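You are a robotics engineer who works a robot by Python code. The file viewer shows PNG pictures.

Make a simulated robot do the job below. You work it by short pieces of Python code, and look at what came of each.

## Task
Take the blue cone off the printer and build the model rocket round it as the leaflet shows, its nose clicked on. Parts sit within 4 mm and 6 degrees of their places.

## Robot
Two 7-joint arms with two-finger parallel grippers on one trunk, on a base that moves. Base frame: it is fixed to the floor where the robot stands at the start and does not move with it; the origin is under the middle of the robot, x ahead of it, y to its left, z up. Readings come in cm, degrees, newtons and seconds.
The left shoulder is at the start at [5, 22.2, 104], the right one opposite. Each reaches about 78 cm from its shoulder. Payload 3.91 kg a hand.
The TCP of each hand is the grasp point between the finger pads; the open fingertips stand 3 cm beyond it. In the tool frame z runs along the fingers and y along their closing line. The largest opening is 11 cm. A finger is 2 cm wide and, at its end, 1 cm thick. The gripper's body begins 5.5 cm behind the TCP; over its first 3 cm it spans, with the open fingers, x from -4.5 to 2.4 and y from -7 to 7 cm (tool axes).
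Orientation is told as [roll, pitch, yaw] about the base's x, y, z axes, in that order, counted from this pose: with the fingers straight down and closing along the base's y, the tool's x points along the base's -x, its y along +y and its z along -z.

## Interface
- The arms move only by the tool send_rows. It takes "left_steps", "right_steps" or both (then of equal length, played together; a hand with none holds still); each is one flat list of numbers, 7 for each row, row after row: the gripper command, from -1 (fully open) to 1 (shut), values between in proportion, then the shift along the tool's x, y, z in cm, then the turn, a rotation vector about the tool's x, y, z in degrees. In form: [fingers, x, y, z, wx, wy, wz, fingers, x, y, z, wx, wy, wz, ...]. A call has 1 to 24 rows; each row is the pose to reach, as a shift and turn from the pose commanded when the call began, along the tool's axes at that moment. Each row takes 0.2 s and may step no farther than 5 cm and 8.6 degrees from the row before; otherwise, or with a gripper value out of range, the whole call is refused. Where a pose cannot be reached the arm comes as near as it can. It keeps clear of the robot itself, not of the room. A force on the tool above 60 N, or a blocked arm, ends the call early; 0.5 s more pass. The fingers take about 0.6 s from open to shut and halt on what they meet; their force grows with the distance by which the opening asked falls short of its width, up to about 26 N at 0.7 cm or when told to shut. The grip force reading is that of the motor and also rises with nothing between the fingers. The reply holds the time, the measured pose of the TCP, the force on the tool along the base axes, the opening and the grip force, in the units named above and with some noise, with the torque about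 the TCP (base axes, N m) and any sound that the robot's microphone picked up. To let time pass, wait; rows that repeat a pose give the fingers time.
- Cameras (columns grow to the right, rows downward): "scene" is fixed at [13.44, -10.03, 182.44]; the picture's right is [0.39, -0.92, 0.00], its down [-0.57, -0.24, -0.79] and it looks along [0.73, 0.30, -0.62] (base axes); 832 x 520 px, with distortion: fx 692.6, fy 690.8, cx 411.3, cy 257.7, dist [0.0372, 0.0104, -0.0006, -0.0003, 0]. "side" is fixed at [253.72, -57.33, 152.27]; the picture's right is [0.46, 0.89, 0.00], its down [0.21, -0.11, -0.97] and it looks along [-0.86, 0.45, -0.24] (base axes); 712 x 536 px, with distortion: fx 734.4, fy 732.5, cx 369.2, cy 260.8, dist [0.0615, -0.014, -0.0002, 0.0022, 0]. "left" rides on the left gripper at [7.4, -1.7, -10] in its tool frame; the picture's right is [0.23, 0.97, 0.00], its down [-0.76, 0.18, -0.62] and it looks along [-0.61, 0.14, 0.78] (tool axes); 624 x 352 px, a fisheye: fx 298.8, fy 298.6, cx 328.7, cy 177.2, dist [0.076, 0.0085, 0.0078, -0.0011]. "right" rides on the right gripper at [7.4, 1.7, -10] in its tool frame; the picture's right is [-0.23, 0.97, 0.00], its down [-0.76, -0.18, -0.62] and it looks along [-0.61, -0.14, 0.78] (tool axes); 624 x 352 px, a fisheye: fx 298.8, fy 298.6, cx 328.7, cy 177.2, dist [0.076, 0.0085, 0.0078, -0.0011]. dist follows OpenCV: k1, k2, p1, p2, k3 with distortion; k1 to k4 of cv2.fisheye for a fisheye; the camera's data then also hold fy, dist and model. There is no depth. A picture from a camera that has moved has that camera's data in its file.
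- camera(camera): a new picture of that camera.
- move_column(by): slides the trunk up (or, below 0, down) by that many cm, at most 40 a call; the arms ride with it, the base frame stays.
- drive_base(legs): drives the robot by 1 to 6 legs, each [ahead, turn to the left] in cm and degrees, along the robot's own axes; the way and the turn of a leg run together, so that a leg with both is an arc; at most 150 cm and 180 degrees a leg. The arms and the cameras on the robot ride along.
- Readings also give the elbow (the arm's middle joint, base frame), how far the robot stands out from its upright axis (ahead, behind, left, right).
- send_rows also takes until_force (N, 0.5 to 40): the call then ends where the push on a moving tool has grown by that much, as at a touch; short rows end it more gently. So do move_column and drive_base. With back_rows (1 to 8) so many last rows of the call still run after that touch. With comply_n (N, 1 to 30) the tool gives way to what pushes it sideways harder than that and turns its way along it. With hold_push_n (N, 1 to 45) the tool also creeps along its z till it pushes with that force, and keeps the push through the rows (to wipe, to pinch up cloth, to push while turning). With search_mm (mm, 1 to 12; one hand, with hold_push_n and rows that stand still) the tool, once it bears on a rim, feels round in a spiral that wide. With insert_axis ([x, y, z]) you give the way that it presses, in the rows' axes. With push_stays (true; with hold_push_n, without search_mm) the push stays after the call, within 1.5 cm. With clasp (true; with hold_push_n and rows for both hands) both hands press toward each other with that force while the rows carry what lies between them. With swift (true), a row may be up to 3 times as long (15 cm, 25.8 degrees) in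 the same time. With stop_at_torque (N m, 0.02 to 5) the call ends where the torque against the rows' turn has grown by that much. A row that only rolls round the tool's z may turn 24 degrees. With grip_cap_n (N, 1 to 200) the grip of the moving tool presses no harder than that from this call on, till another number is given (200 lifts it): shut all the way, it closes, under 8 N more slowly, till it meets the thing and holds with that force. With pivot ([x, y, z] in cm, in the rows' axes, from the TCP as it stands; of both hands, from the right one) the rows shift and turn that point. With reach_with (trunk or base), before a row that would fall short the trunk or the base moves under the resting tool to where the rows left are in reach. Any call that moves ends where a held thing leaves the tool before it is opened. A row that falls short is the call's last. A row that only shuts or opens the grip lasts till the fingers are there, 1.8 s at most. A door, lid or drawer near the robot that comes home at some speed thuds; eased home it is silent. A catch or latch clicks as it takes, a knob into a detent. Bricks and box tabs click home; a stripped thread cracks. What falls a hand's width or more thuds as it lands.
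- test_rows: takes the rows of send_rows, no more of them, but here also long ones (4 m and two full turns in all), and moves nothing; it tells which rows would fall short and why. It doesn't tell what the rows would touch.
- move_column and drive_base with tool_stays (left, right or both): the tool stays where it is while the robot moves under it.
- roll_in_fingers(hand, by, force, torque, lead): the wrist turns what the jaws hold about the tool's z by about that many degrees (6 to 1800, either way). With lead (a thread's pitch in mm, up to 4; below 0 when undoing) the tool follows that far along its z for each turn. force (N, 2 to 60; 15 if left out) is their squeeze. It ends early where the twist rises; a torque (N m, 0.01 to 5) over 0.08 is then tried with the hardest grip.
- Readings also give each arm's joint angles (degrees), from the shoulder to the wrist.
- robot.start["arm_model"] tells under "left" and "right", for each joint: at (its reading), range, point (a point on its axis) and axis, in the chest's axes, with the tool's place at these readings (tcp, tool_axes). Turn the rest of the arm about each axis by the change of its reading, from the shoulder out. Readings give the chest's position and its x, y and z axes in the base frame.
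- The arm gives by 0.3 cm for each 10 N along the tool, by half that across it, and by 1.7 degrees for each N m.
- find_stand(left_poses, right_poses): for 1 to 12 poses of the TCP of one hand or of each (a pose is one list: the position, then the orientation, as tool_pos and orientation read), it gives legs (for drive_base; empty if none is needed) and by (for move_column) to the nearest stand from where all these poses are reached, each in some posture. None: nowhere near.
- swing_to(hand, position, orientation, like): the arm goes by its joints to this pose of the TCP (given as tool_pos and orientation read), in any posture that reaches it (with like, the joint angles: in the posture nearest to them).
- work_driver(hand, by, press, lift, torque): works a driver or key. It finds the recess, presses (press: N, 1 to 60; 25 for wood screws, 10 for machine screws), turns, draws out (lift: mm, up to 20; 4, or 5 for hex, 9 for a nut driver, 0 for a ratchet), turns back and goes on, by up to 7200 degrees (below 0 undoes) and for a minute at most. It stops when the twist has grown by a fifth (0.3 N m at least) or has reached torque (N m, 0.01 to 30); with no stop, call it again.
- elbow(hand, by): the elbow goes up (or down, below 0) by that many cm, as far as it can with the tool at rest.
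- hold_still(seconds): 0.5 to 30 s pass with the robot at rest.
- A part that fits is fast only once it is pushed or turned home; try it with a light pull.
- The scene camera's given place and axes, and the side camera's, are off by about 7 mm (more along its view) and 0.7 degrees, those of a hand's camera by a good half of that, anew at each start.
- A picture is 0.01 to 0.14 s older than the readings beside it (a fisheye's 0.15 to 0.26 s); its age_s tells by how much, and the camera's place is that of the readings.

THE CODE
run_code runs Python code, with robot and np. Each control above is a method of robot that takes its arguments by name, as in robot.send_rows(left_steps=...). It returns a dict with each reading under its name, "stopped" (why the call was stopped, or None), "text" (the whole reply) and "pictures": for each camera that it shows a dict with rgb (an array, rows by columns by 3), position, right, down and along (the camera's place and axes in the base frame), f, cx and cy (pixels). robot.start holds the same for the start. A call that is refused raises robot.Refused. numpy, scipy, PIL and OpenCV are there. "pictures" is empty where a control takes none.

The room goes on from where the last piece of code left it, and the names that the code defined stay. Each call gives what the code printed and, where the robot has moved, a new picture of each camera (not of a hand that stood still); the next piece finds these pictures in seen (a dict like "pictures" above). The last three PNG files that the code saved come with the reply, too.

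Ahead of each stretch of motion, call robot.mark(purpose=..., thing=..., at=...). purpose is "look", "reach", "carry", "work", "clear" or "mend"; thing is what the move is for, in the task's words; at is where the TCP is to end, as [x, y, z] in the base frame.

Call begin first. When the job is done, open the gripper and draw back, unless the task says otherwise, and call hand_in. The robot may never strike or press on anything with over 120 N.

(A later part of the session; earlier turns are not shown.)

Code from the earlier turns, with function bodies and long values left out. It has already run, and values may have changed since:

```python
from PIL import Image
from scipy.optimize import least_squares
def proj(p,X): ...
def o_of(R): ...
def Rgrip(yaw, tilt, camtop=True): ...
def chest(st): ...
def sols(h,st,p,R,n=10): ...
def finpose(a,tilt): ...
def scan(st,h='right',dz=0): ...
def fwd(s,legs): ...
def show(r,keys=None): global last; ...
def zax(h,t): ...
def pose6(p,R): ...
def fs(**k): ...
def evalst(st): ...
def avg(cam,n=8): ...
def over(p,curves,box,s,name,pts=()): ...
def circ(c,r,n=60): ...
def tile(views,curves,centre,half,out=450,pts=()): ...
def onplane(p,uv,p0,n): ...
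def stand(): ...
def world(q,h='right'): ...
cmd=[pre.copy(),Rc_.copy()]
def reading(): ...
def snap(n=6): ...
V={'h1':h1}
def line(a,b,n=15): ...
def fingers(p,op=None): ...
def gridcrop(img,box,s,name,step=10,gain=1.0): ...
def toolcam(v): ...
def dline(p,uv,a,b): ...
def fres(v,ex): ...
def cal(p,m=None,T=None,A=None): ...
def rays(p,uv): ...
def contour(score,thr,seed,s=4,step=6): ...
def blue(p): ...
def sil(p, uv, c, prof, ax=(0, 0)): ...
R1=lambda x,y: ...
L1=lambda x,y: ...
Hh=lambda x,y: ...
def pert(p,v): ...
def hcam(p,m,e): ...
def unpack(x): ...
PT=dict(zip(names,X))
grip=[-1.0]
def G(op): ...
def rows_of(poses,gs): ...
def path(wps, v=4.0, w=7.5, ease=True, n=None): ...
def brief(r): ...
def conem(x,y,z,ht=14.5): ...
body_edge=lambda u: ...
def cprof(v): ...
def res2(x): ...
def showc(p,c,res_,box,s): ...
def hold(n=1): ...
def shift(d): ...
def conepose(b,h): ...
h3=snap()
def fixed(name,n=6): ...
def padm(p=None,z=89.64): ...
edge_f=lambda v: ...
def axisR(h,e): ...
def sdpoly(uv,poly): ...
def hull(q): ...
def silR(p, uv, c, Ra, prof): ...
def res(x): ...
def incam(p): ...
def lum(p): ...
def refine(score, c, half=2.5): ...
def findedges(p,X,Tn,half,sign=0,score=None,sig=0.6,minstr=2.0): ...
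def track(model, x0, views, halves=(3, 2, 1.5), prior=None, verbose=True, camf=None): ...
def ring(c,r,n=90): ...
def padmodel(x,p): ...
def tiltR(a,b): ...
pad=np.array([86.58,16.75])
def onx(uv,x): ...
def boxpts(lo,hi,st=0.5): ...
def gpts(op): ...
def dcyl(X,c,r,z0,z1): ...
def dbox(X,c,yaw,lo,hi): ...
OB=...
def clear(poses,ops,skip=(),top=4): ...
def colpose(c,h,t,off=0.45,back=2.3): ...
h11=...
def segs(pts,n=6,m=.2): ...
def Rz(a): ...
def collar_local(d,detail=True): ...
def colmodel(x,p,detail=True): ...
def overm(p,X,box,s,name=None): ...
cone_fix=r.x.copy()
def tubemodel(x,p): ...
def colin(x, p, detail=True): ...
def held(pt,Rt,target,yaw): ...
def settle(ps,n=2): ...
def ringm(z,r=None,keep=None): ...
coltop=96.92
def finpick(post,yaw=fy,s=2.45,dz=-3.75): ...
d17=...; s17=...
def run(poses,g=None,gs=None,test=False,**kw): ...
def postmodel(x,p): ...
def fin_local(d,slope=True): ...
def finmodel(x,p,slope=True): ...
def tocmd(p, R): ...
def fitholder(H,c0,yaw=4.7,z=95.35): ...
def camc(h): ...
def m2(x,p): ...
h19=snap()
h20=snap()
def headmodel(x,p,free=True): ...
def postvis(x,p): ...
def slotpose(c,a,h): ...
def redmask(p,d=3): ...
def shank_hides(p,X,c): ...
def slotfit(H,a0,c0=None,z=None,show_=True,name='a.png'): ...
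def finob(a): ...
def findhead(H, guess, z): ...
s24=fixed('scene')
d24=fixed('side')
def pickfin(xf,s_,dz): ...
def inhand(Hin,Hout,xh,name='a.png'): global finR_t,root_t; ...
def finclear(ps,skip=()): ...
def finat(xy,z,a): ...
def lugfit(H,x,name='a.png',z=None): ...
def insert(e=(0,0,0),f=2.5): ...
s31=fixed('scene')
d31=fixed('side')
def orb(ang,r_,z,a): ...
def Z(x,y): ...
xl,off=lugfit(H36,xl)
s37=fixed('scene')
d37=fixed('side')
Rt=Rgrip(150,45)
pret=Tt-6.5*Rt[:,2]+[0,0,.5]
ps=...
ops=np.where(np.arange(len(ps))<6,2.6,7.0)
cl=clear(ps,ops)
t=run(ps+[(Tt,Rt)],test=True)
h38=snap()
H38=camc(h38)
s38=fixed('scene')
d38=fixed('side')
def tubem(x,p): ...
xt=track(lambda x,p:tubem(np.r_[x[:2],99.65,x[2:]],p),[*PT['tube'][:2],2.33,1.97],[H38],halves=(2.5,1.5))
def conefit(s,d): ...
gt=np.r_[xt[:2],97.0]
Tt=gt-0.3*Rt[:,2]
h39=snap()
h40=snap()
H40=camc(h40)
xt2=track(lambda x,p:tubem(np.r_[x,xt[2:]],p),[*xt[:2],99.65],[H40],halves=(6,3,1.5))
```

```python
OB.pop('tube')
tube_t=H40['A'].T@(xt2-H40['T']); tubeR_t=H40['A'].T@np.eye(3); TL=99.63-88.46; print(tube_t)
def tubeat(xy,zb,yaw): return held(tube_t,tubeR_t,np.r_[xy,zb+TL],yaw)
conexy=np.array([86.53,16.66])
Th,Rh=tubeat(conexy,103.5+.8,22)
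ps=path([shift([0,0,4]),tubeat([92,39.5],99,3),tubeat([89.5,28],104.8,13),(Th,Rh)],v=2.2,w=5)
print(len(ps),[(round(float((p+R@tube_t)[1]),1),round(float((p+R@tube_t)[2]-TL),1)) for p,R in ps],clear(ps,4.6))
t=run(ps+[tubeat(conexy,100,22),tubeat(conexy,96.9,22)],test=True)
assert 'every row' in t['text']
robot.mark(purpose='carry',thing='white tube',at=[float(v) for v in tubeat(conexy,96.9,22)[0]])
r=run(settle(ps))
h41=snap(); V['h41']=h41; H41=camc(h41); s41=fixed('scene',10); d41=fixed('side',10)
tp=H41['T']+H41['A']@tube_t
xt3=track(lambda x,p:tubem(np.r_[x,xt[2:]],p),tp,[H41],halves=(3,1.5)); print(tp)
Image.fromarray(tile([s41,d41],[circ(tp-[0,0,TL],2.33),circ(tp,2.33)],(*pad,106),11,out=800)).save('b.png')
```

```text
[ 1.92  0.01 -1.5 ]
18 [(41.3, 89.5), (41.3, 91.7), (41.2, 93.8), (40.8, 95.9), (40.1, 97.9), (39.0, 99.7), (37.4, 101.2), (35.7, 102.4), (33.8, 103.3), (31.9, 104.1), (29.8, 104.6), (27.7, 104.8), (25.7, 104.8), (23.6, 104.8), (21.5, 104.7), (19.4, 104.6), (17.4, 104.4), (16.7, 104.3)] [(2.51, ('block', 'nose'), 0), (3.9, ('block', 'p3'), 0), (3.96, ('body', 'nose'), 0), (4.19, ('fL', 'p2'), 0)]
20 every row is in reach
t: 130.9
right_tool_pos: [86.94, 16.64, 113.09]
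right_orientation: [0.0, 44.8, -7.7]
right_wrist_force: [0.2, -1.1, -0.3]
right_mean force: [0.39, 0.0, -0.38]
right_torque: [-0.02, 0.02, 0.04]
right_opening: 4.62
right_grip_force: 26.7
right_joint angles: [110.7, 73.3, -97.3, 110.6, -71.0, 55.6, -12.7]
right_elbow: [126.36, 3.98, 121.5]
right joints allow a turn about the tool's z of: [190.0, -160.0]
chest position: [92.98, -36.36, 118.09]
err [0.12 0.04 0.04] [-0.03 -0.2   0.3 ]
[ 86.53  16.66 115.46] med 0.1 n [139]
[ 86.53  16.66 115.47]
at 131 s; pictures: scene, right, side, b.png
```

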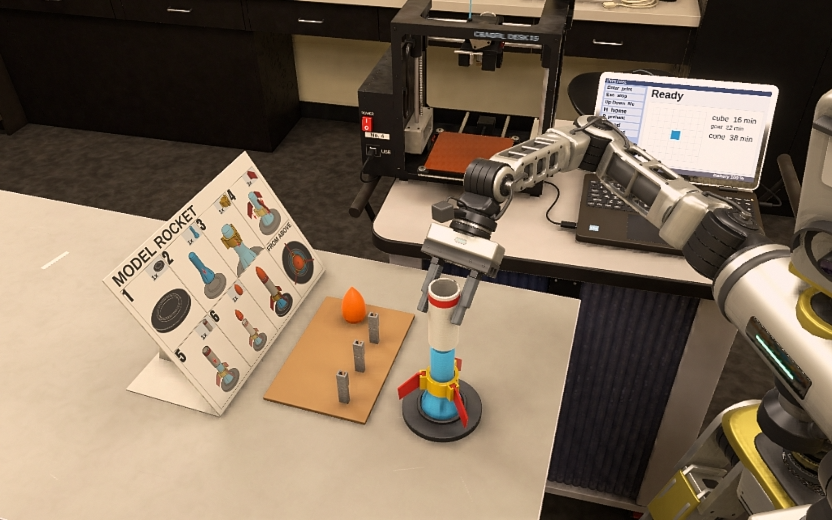

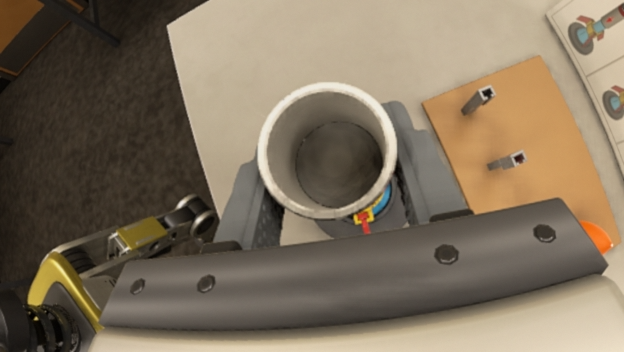

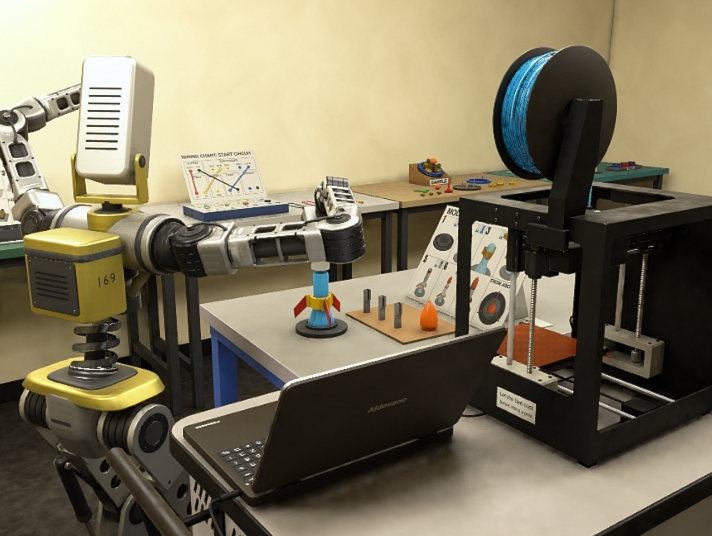

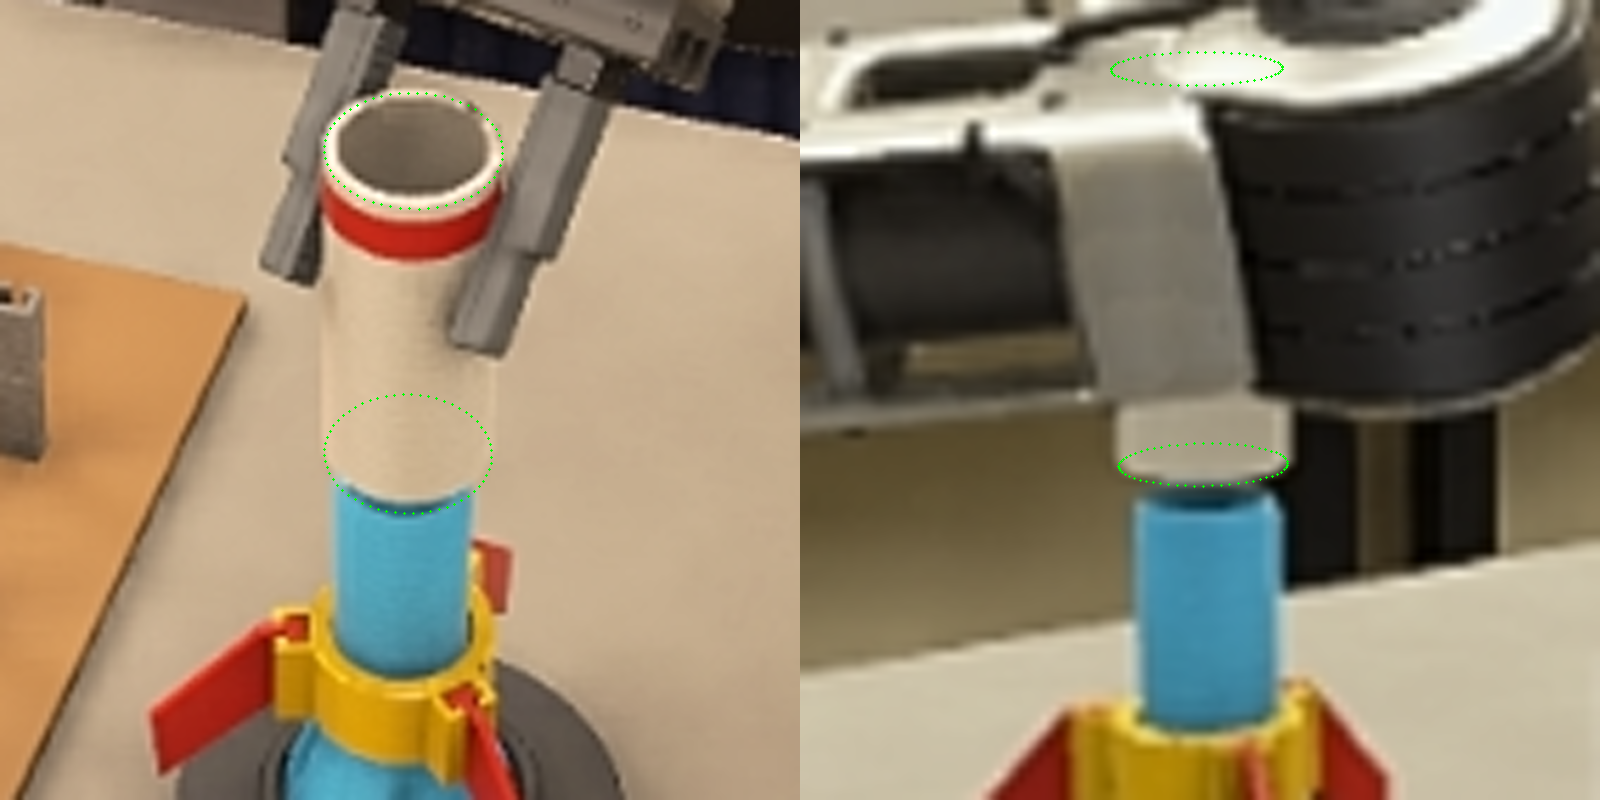

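```python
import inspect
print(cmd[0], o_of(cmd[1]), grip, tube_t, conexy, coltop)
print(PT)
print(OB)
```

```text
[ 86.82  16.6  113.05] [ 0. 45. -8.] [1.0] [ 1.92  0.01 -1.5 ] [86.53 16.66] 96.92
{'tFR': array([123.76,   0.53,  87.88]), 'tNR': array([50.12, -5.9 , 87.87]), 'bA': array([78.75, 27.55, 88.46]), 'bB': array([106.53,  30.02,  88.47]), 'bC': array([77.15, 46.42, 88.46]), 'pad': array([86.61, 16.71, 89.64]), 'nose': array([101.1 ,  40.37,  96.59]), 'tube': array([92.41, 41.28, 99.69]), 'col': array([83.63, 39.7 , 91.69]), 'p1': array([81.6 , 32.62, 95.37]), 'p2': array([89.13, 33.28, 95.39]), 'p3': array([96.6 , 33.9 , 95.43]), 'f1b': array([85.81, 33.1 , 89.22]), 'f2b': array([93.26, 33.7 , 89.27]), 'f3b': array([100.75,  34.36,  89.25]), 'f1t': array([86.08, 33.11, 91.7 ]), 'f2t': array([93.53, 33.7 , 91.74]), 'f3t': array([100.96,  34.36,  91.86]), 'sFL': array([138.39,  41.24, 101.9 ]), 'sBR': array([159.36,  25.65, 101.98]), 'm1': array([151.78,  50.07, 103.93]), 'm2': array([152.12,  47.64, 103.94]), 'm3': array([156.14,  20.69, 103.73]), 'prTR': array([149.41,  15.59, 131.73]), 'lTL': array([ 70.31,  66.05, 114.58])}
{'table': <function <lambda> at 0x7f6b54f494e0>, 'nose': <function <lambda> at 0x7f6b54f499e0>, 'cone': <function <lambda> at 0x7f6b54f49580>, 'leaflet': <function <lambda> at 0x7f6b54f49b20>, 'p1': <function <lambda> at 0x7f6b54f49e40>, 'p2': <function <lambda> at 0x7f6b54f49c60>, 'p3': <function <lambda> at 0x7f6b54f4a160>, 'collar': <function <lambda> at 0x7f6b54baf560>, 'lug-6': <function <lambda> at 0x7f6b54f4bd80>, 'lug114': <function <lambda> at 0x7f6b54f4a980>, 'lug234': <function <lambda> at 0x7f6b54f4aca0>, 'finA': <function finob.<locals>.f at 0x7f6b54baf880>, 'finB': <function finob.<locals>.f at 0x7f6b54bf4ea0>, 'finC': <function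 finob.<locals>.f at 0x7f6b54ecd260>}
at 131 s; pictures: none, as the robot has not moved
```

```python
s=fixed('scene'); d=fixed('side'); h=snap(); hc=camc(h)
tt=cmd[0]+cmd[1]@tube_t; print(tt)
cv=[circ((tt[0],tt[1],tt[2]-TL),2.32),circ((tt[0],tt[1],tt[2]),2.32),circ((86.53,16.79,103.5),1.75),circ((86.53,16.79,96.92),2.32)]
im=tile([s,d,hc],[],(86.53,16.7,104),7,600); im2=tile([s,d,hc],cv,(86.53,16.7,104),7,600)
Image.fromarray(np.vstack([im,im2])).save('a.png')
Image.fromarray(hc['rgb'].astype(np.uint8)).resize((1248,704)).save('b.png')
```

```text
[ 86.53  16.66 115.47]
at 131 s; pictures: a.png, b.png
```

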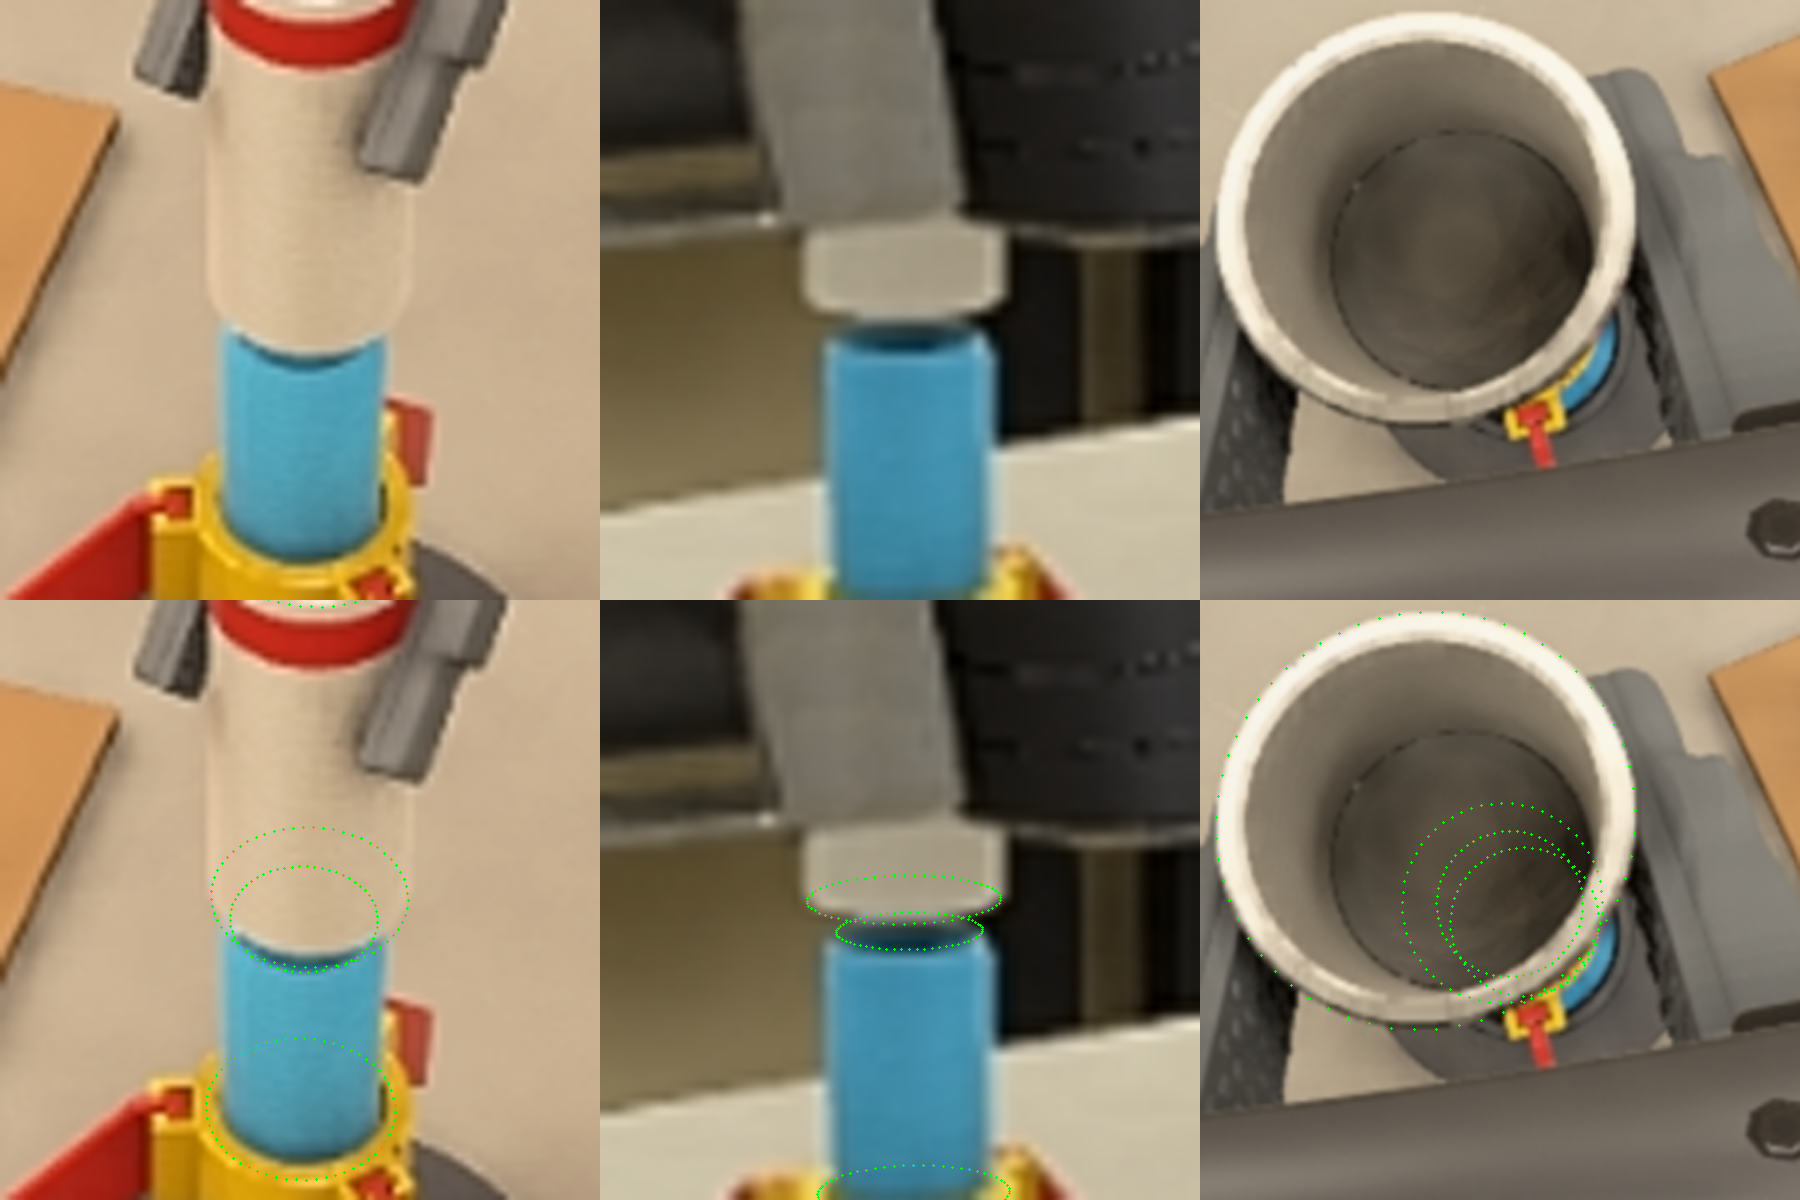

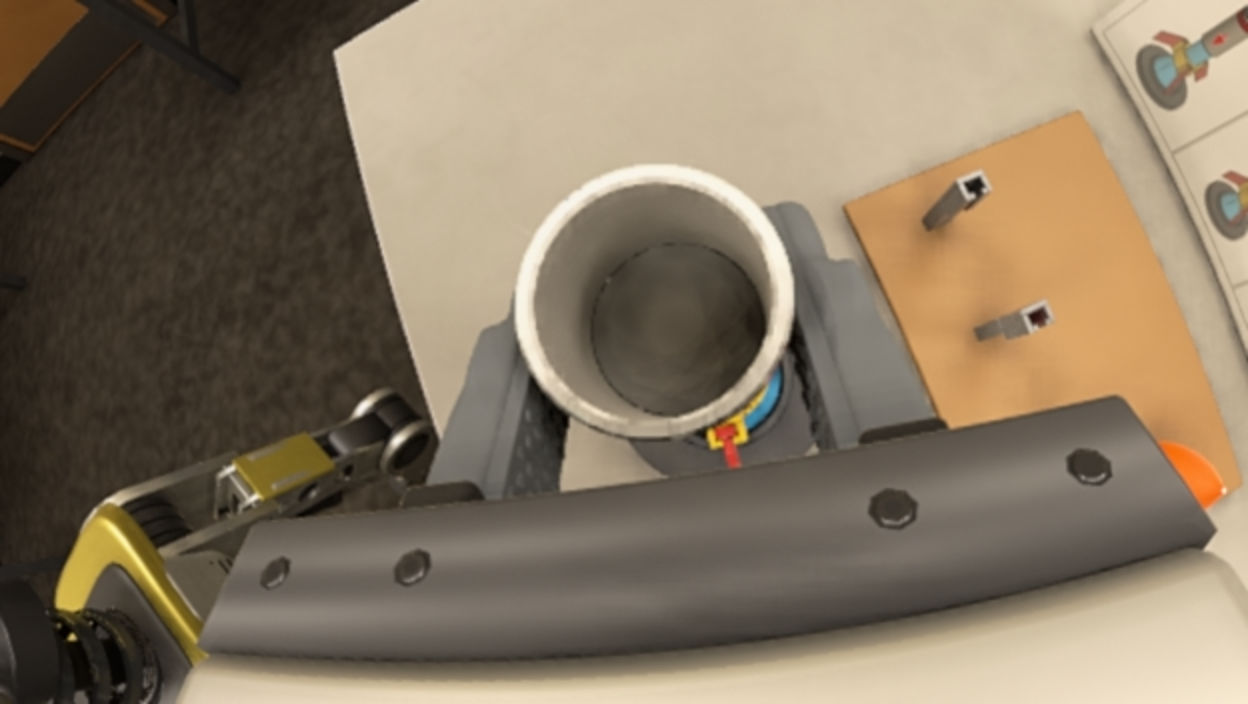

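```python
tg=tubeat((86.50,16.78),96.8,22)
print(tg[0],o_of(tg[1]))
robot.mark(purpose="carry",thing="white tube",at=[float(x) for x in tg[0]])
p0=cmd[0].copy(); ps=[]
zs=list(np.arange(0.25,1.6,0.25))+list(np.arange(2.0,7.1,0.5))+[7.25,7.5]
for i,dz in enumerate(zs):
    k=min(1,(i+1)/2)
    ps.append((np.r_[p0[:2]+(tg[0][:2]-p0[:2])*k,p0[2]-dz],cmd[1].copy()))
print(len(ps),ps[-1][0])
r=run(ps,until_force=3)
print(cmd[0])
```

```text
[ 86.79  16.72 105.55] [ 0. 45. -8.]
19 [ 86.79  16.72 105.55]
t: 135.5
right_tool_pos: [86.84, 16.67, 105.74]
right_orientation: [0.4, 45.1, -7.5]
right_wrist_force: [-0.1, 0.8, 0.1]
right_torque: [-0.02, 0.01, 0.04]
right_opening: 4.62
right_grip_force: 26.6
right_joint angles: [101.5, 74.8, -100.7, 112.9, -76.7, 45.2, -15.1]
right_elbow: [127.13, 3.64, 119.51]
right joints allow a turn about the tool's z of: [190.0, -150.0]
chest position: [92.98, -36.38, 118.08]
stopped in row 19 (right hand): the force on the tool changed by as much as was asked; the commanded pose now lies on the row's line, as far along as the tool got
[ 86.79  16.72 105.74]
at 135 s; pictures: scene, right, side
```

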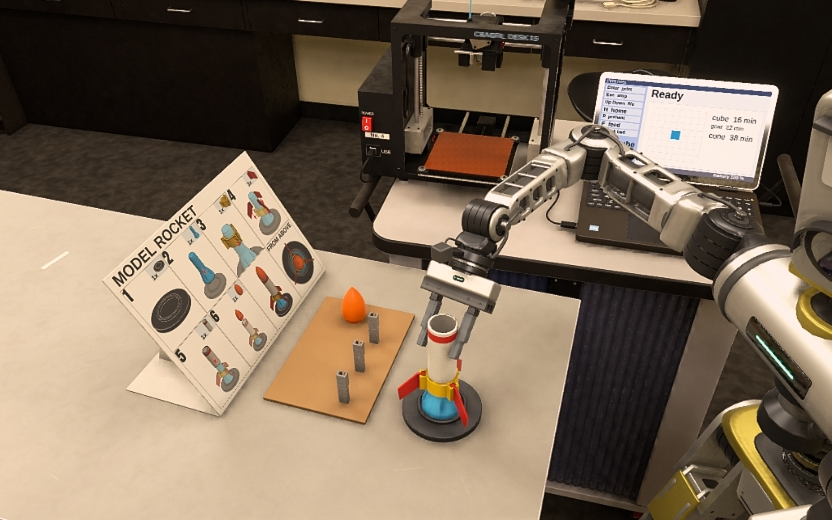

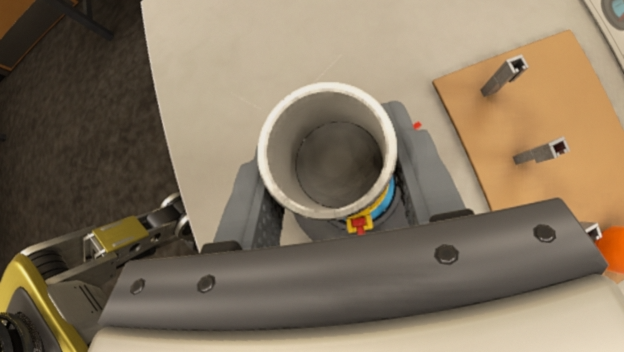

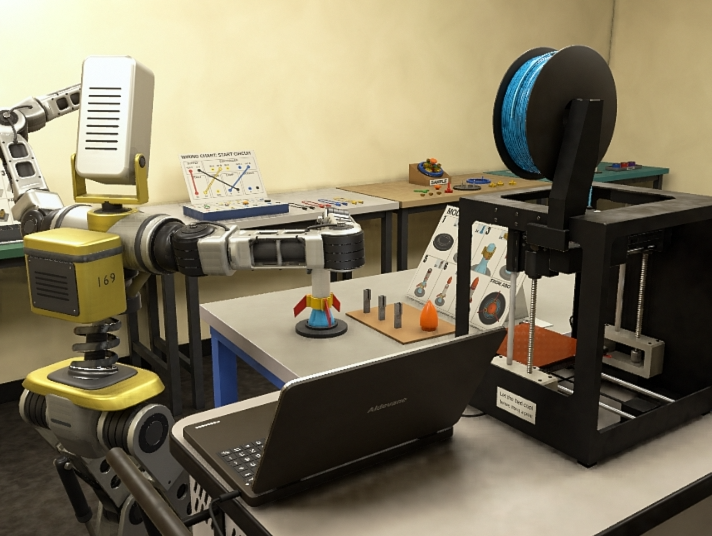

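```python
s42=fixed('scene'); d42=fixed('side'); h42=snap(); hc=camc(h42)
im=tile([s42,d42,hc],[],(86.53,16.7,98),8,600); im2=tile([s42,d42,hc],[],(101.1,40.37,92.5),6,600)
Image.fromarray(np.vstack([im,im2])).save('a.png')
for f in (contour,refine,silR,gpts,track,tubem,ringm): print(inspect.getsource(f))
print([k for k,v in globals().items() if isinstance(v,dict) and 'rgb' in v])
```

```text
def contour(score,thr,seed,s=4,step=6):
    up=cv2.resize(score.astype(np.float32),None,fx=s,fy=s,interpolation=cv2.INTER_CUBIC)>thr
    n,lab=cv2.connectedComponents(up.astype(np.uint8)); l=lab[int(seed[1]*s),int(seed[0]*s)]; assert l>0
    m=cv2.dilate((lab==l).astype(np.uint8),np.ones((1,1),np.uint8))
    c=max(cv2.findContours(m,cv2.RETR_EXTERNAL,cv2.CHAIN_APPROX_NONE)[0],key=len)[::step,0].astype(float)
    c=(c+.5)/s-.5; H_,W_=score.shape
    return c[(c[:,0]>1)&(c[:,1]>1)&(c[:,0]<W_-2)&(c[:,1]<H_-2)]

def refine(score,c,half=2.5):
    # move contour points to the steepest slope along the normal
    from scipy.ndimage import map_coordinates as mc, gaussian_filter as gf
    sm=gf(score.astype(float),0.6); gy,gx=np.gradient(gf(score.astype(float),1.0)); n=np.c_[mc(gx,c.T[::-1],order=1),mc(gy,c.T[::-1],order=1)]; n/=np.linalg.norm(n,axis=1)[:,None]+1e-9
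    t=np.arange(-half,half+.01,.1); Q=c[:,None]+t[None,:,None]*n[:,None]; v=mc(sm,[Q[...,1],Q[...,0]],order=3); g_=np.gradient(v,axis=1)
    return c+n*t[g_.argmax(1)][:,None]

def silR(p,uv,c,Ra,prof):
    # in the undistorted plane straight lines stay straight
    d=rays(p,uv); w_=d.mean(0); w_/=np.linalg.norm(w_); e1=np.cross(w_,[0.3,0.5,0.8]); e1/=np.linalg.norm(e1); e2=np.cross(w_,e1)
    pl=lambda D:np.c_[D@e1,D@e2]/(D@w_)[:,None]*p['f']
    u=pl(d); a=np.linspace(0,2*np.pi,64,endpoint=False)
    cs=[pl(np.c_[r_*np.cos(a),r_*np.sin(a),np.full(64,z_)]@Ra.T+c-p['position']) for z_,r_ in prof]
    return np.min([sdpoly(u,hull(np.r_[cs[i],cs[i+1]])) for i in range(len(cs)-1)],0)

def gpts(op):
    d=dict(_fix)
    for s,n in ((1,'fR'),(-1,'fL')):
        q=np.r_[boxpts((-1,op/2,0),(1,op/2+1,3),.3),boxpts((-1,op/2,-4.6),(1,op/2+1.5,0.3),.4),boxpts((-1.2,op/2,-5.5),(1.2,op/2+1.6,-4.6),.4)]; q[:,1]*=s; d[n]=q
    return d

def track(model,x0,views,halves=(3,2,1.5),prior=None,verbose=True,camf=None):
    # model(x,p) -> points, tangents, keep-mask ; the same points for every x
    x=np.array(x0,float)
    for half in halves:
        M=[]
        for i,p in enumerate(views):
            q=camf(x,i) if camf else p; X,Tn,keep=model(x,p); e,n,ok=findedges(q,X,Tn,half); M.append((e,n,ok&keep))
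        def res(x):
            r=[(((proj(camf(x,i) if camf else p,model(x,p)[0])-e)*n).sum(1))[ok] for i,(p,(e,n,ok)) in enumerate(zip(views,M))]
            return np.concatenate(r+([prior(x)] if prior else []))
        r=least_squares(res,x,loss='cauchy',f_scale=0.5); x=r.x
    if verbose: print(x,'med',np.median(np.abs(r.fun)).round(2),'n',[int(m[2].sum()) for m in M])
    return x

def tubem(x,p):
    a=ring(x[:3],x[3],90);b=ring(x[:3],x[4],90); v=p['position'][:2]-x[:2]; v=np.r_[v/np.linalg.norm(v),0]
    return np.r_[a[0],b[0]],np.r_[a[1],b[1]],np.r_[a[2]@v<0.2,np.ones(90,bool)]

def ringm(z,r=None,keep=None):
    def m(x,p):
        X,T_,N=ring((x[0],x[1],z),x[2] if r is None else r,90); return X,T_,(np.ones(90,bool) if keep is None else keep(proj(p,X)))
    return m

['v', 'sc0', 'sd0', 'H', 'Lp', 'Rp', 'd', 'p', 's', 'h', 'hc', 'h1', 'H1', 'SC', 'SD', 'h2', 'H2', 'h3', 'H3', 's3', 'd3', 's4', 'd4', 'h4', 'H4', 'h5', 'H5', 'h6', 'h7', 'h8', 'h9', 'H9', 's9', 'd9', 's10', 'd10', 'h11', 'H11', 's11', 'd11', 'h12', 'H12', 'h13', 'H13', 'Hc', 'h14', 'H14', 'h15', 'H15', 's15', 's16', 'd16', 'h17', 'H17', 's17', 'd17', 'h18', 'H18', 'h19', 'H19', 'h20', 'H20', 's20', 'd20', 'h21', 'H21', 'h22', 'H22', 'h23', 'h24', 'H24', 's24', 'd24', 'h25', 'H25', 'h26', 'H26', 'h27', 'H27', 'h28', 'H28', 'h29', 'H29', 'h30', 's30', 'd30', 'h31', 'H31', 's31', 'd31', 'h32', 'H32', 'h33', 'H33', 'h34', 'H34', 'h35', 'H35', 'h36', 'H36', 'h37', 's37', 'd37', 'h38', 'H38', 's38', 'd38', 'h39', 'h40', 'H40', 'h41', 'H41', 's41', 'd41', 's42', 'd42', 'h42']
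at 135 s; pictures: a.png
```

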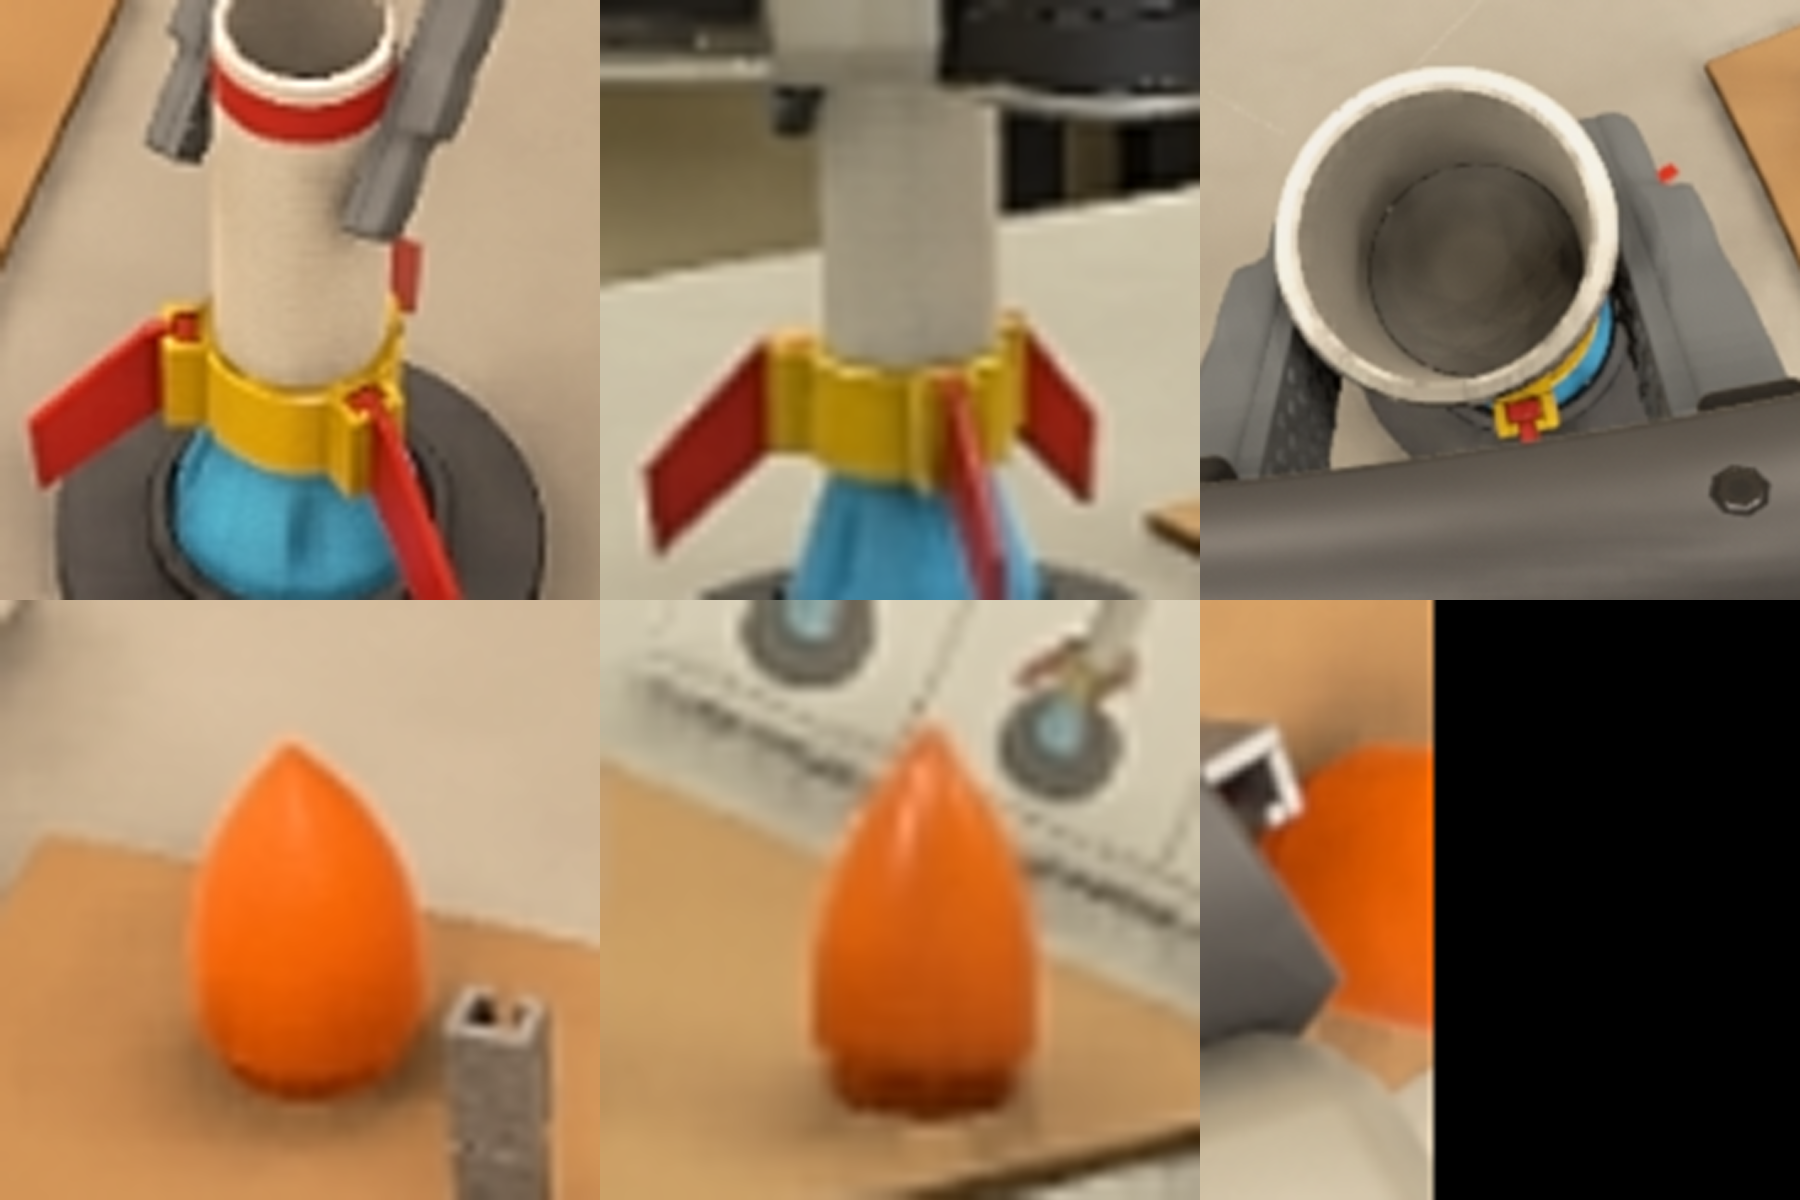

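```python
N=np.array([101.1,40.37,92.5]); good=[]
for k,v in list(globals().items()):
    if isinstance(v,dict) and 'rgb' in v and 'cmd' in v and k[0]=='h' and k[1:].isdigit():
        try:
            c=camc(v); u=proj(c,N)[0]; dist=np.linalg.norm(N-c['position'])
            if 20<u[0]<604 and 20<u[1]<332:
                px=v['rgb'][int(u[1]),int(u[0])]
                print(k,u.round(),round(dist,1),px)
                if px[0]>1.7*px[1]: good.append((dist,k,c))
        except Exception as e: print(k,e)
good.sort(key=lambda t:t[0]); print([g_[1] for g_ in good])
Image.fromarray(tile([g_[2] for g_ in good[:9]],[],N,6,500)).save('a.png')
```

```text
h3 [409.  60.] 41.8 [210  88  11]
h4 [409.  60.] 41.8 [208  87  12]
h11 [561. 101.] 25.9 [229  99  16]
h17 [442. 137.] 19.9 [236 101   7]
h18 [468. 162.] 14.8 [223  92  11]
h19 [469. 162.] 14.8 [220  92  12]
h20 [450. 148.] 17.7 [229  97   8]
h24 [454. 252.] 21.5 [52 45 37]
h25 [469. 283.] 19.4 [79 73 66]
h26 [454. 256.] 21.8 [54 47 39]
h27 [133. 277.] 33.7 [66 60 54]
h28 [129. 279.] 33.4 [66 61 53]
h29 [129. 279.] 33.3 [67 61 54]
h30 [111. 297.] 31.8 [80 62 51]
h31 [456. 330.] 26.3 [179 162 129]
h38 [410. 219.] 21.8 [220  93   8]
h39 [432. 303.] 17.7 [69 63 57]
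h40 [432. 303.] 17.7 [68 63 57]
h41 [590. 243.] 41.4 [132 123 113]
['h18', 'h19', 'h20', 'h17', 'h38', 'h11', 'h3', 'h4']
at 135 s; pictures: a.png
```

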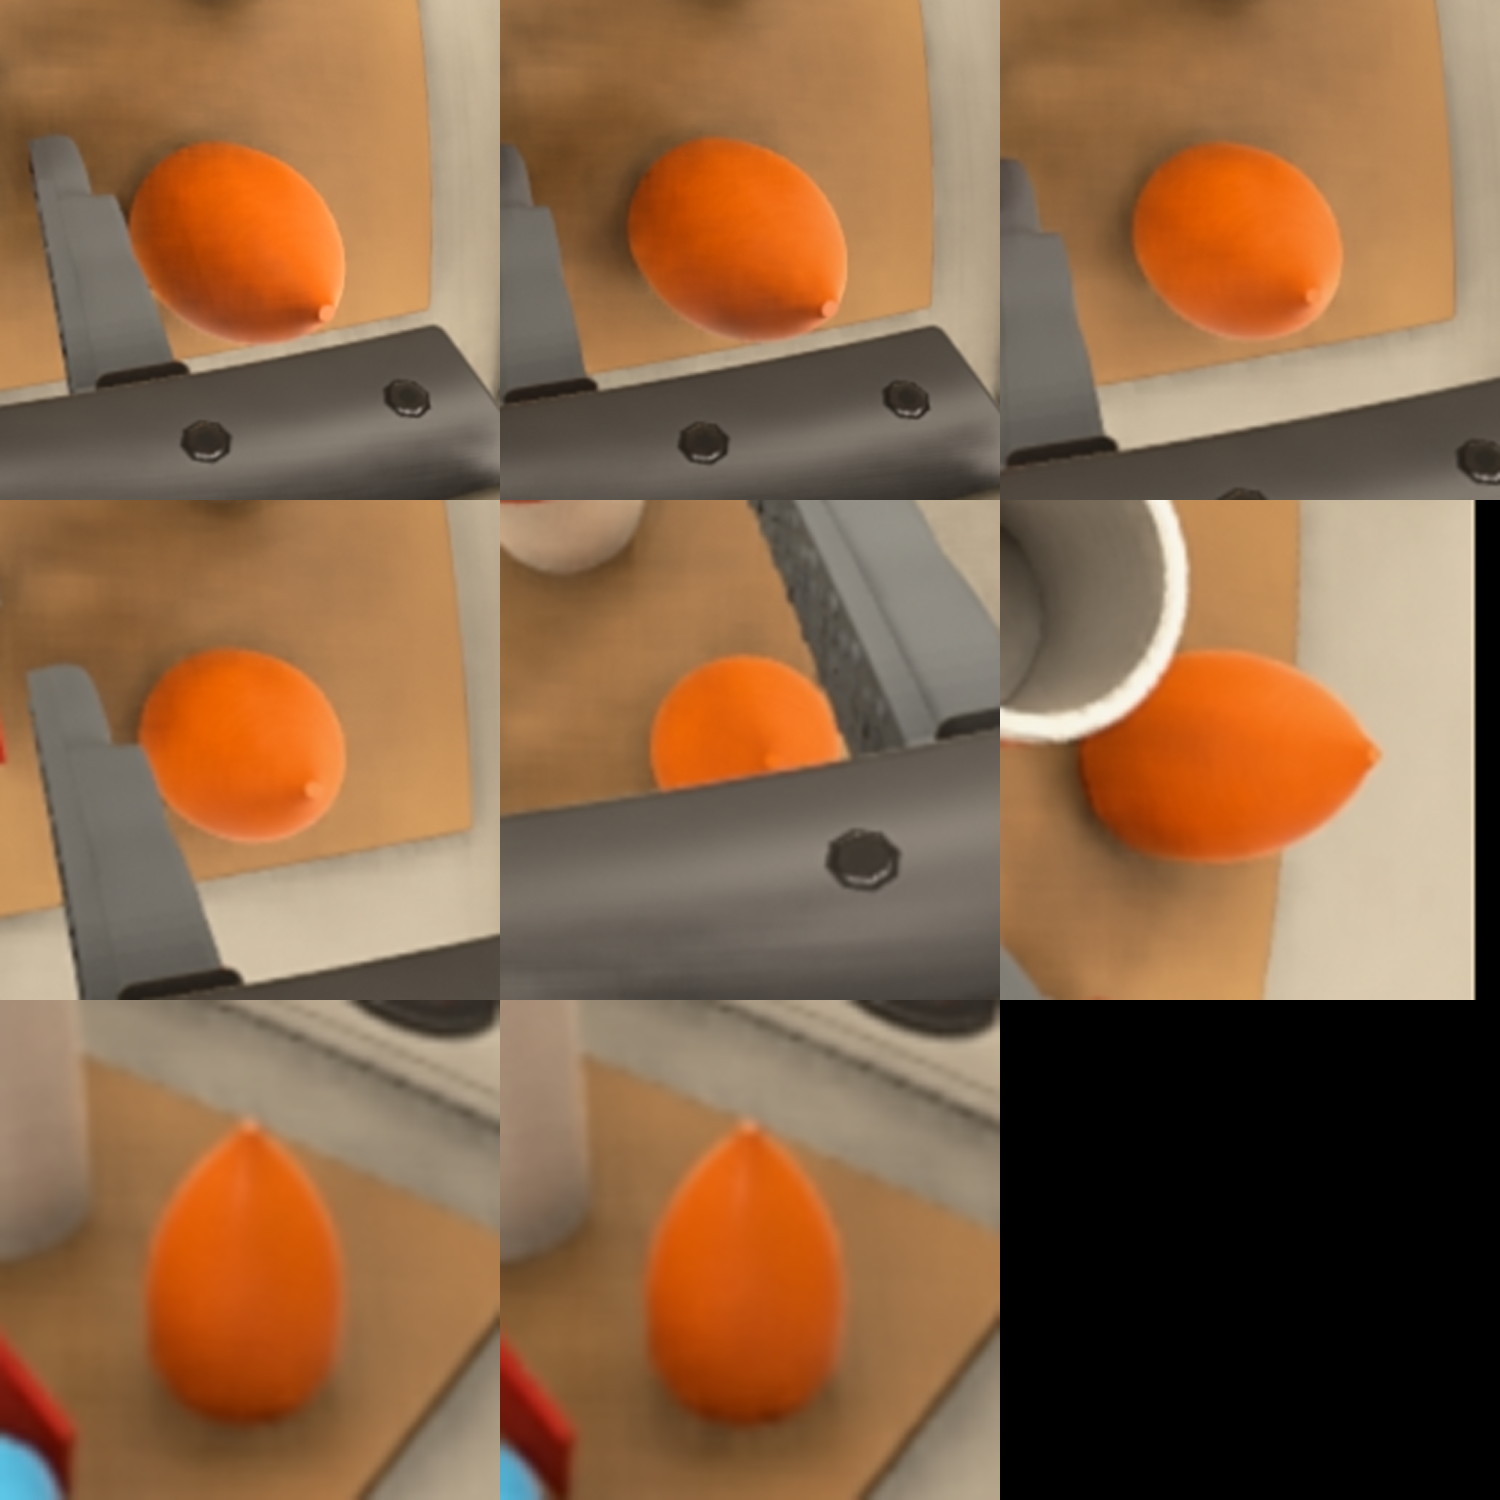

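```python
def orange(img):
    f=img.astype(float); return (f[...,0]-f[...,1])/(f[...,0]+15)
def ncont(p,ctr,thr=0.42,half=1.5):
    sc=orange(p['rgb']); u=proj(p,ctr)[0]; c=contour(sc,thr,u); return refine(sc,c,half)
def nprof(q):
    zb,R,zt,a,b=q   # shoulder z, radius, tip z, shape
    t=np.linspace(0,1,14); L=zt-zb
    r=0.16+(R-0.16)*(1-(a*t**2+b*t**3+(1-a-b)*t**4))
    return [(88.46,1.88),(zb-0.01,1.9)]+[(zb+L*ti,ri) for ti,ri in zip(t,r)]
V=[camc(h19),camc(h20),camc(h11),camc(h3),s42,d42]
C=[ncont(p,N) for p in V]
# keep out the part hidden by the tube in h11
u=proj(V[2],np.array([101.1,40.37,92.5]))[0]; C[2]=C[2][~((C[2][:,0]<u[0]-8)&(C[2][:,1]<u[1]+2))]
def res(x):
    pr=nprof(x[:5]); r=[]
    for i,(p,c) in enumerate(zip(V,C)):
        r.append(silR(p,c,np.array([x[5]+x[7+2*i],x[6]+x[8+2*i],0]),np.eye(3),pr))
    return np.r_[np.concatenate(r),x[7:]*8]
x0=np.r_[89.8,2.35,96.6,0.9,0.0,101.1,40.37,np.zeros(12)]
rr=least_squares(res,x0,loss='cauchy',f_scale=0.5); xn=rr.x; print(xn,np.median(np.abs(rr.fun)))
print(np.array(nprof(xn[:5])).round(2))
cv=[circ((xn[5],xn[6],z),r_,40) for z,r_ in nprof(xn[:5])[::2]]
Image.fromarray(tile(V,cv,N,5,600)).save('a.png')
```

```text
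[ 89.63   2.32  96.31  -0.25   2.47 100.91  40.27   0.1    0.     0.1   -0.04  -0.02  -0.02  -0.02   0.09   0.5    0.47  -0.03   0.55] 0.32203816938657887
[[88.46  1.88]
 [89.62  1.9 ]
 [89.63  2.32]
 [90.15  2.32]
 [90.66  2.31]
 [91.17  2.29]
 [91.69  2.24]
 [92.2   2.15]
 [92.71  2.03]
 [93.23  1.87]
 [93.74  1.66]
 [94.26  1.41]
 [94.77  1.13]
 [95.28  0.83]
 [95.8   0.5 ]
 [96.31  0.16]]
at 135 s; pictures: a.png
```

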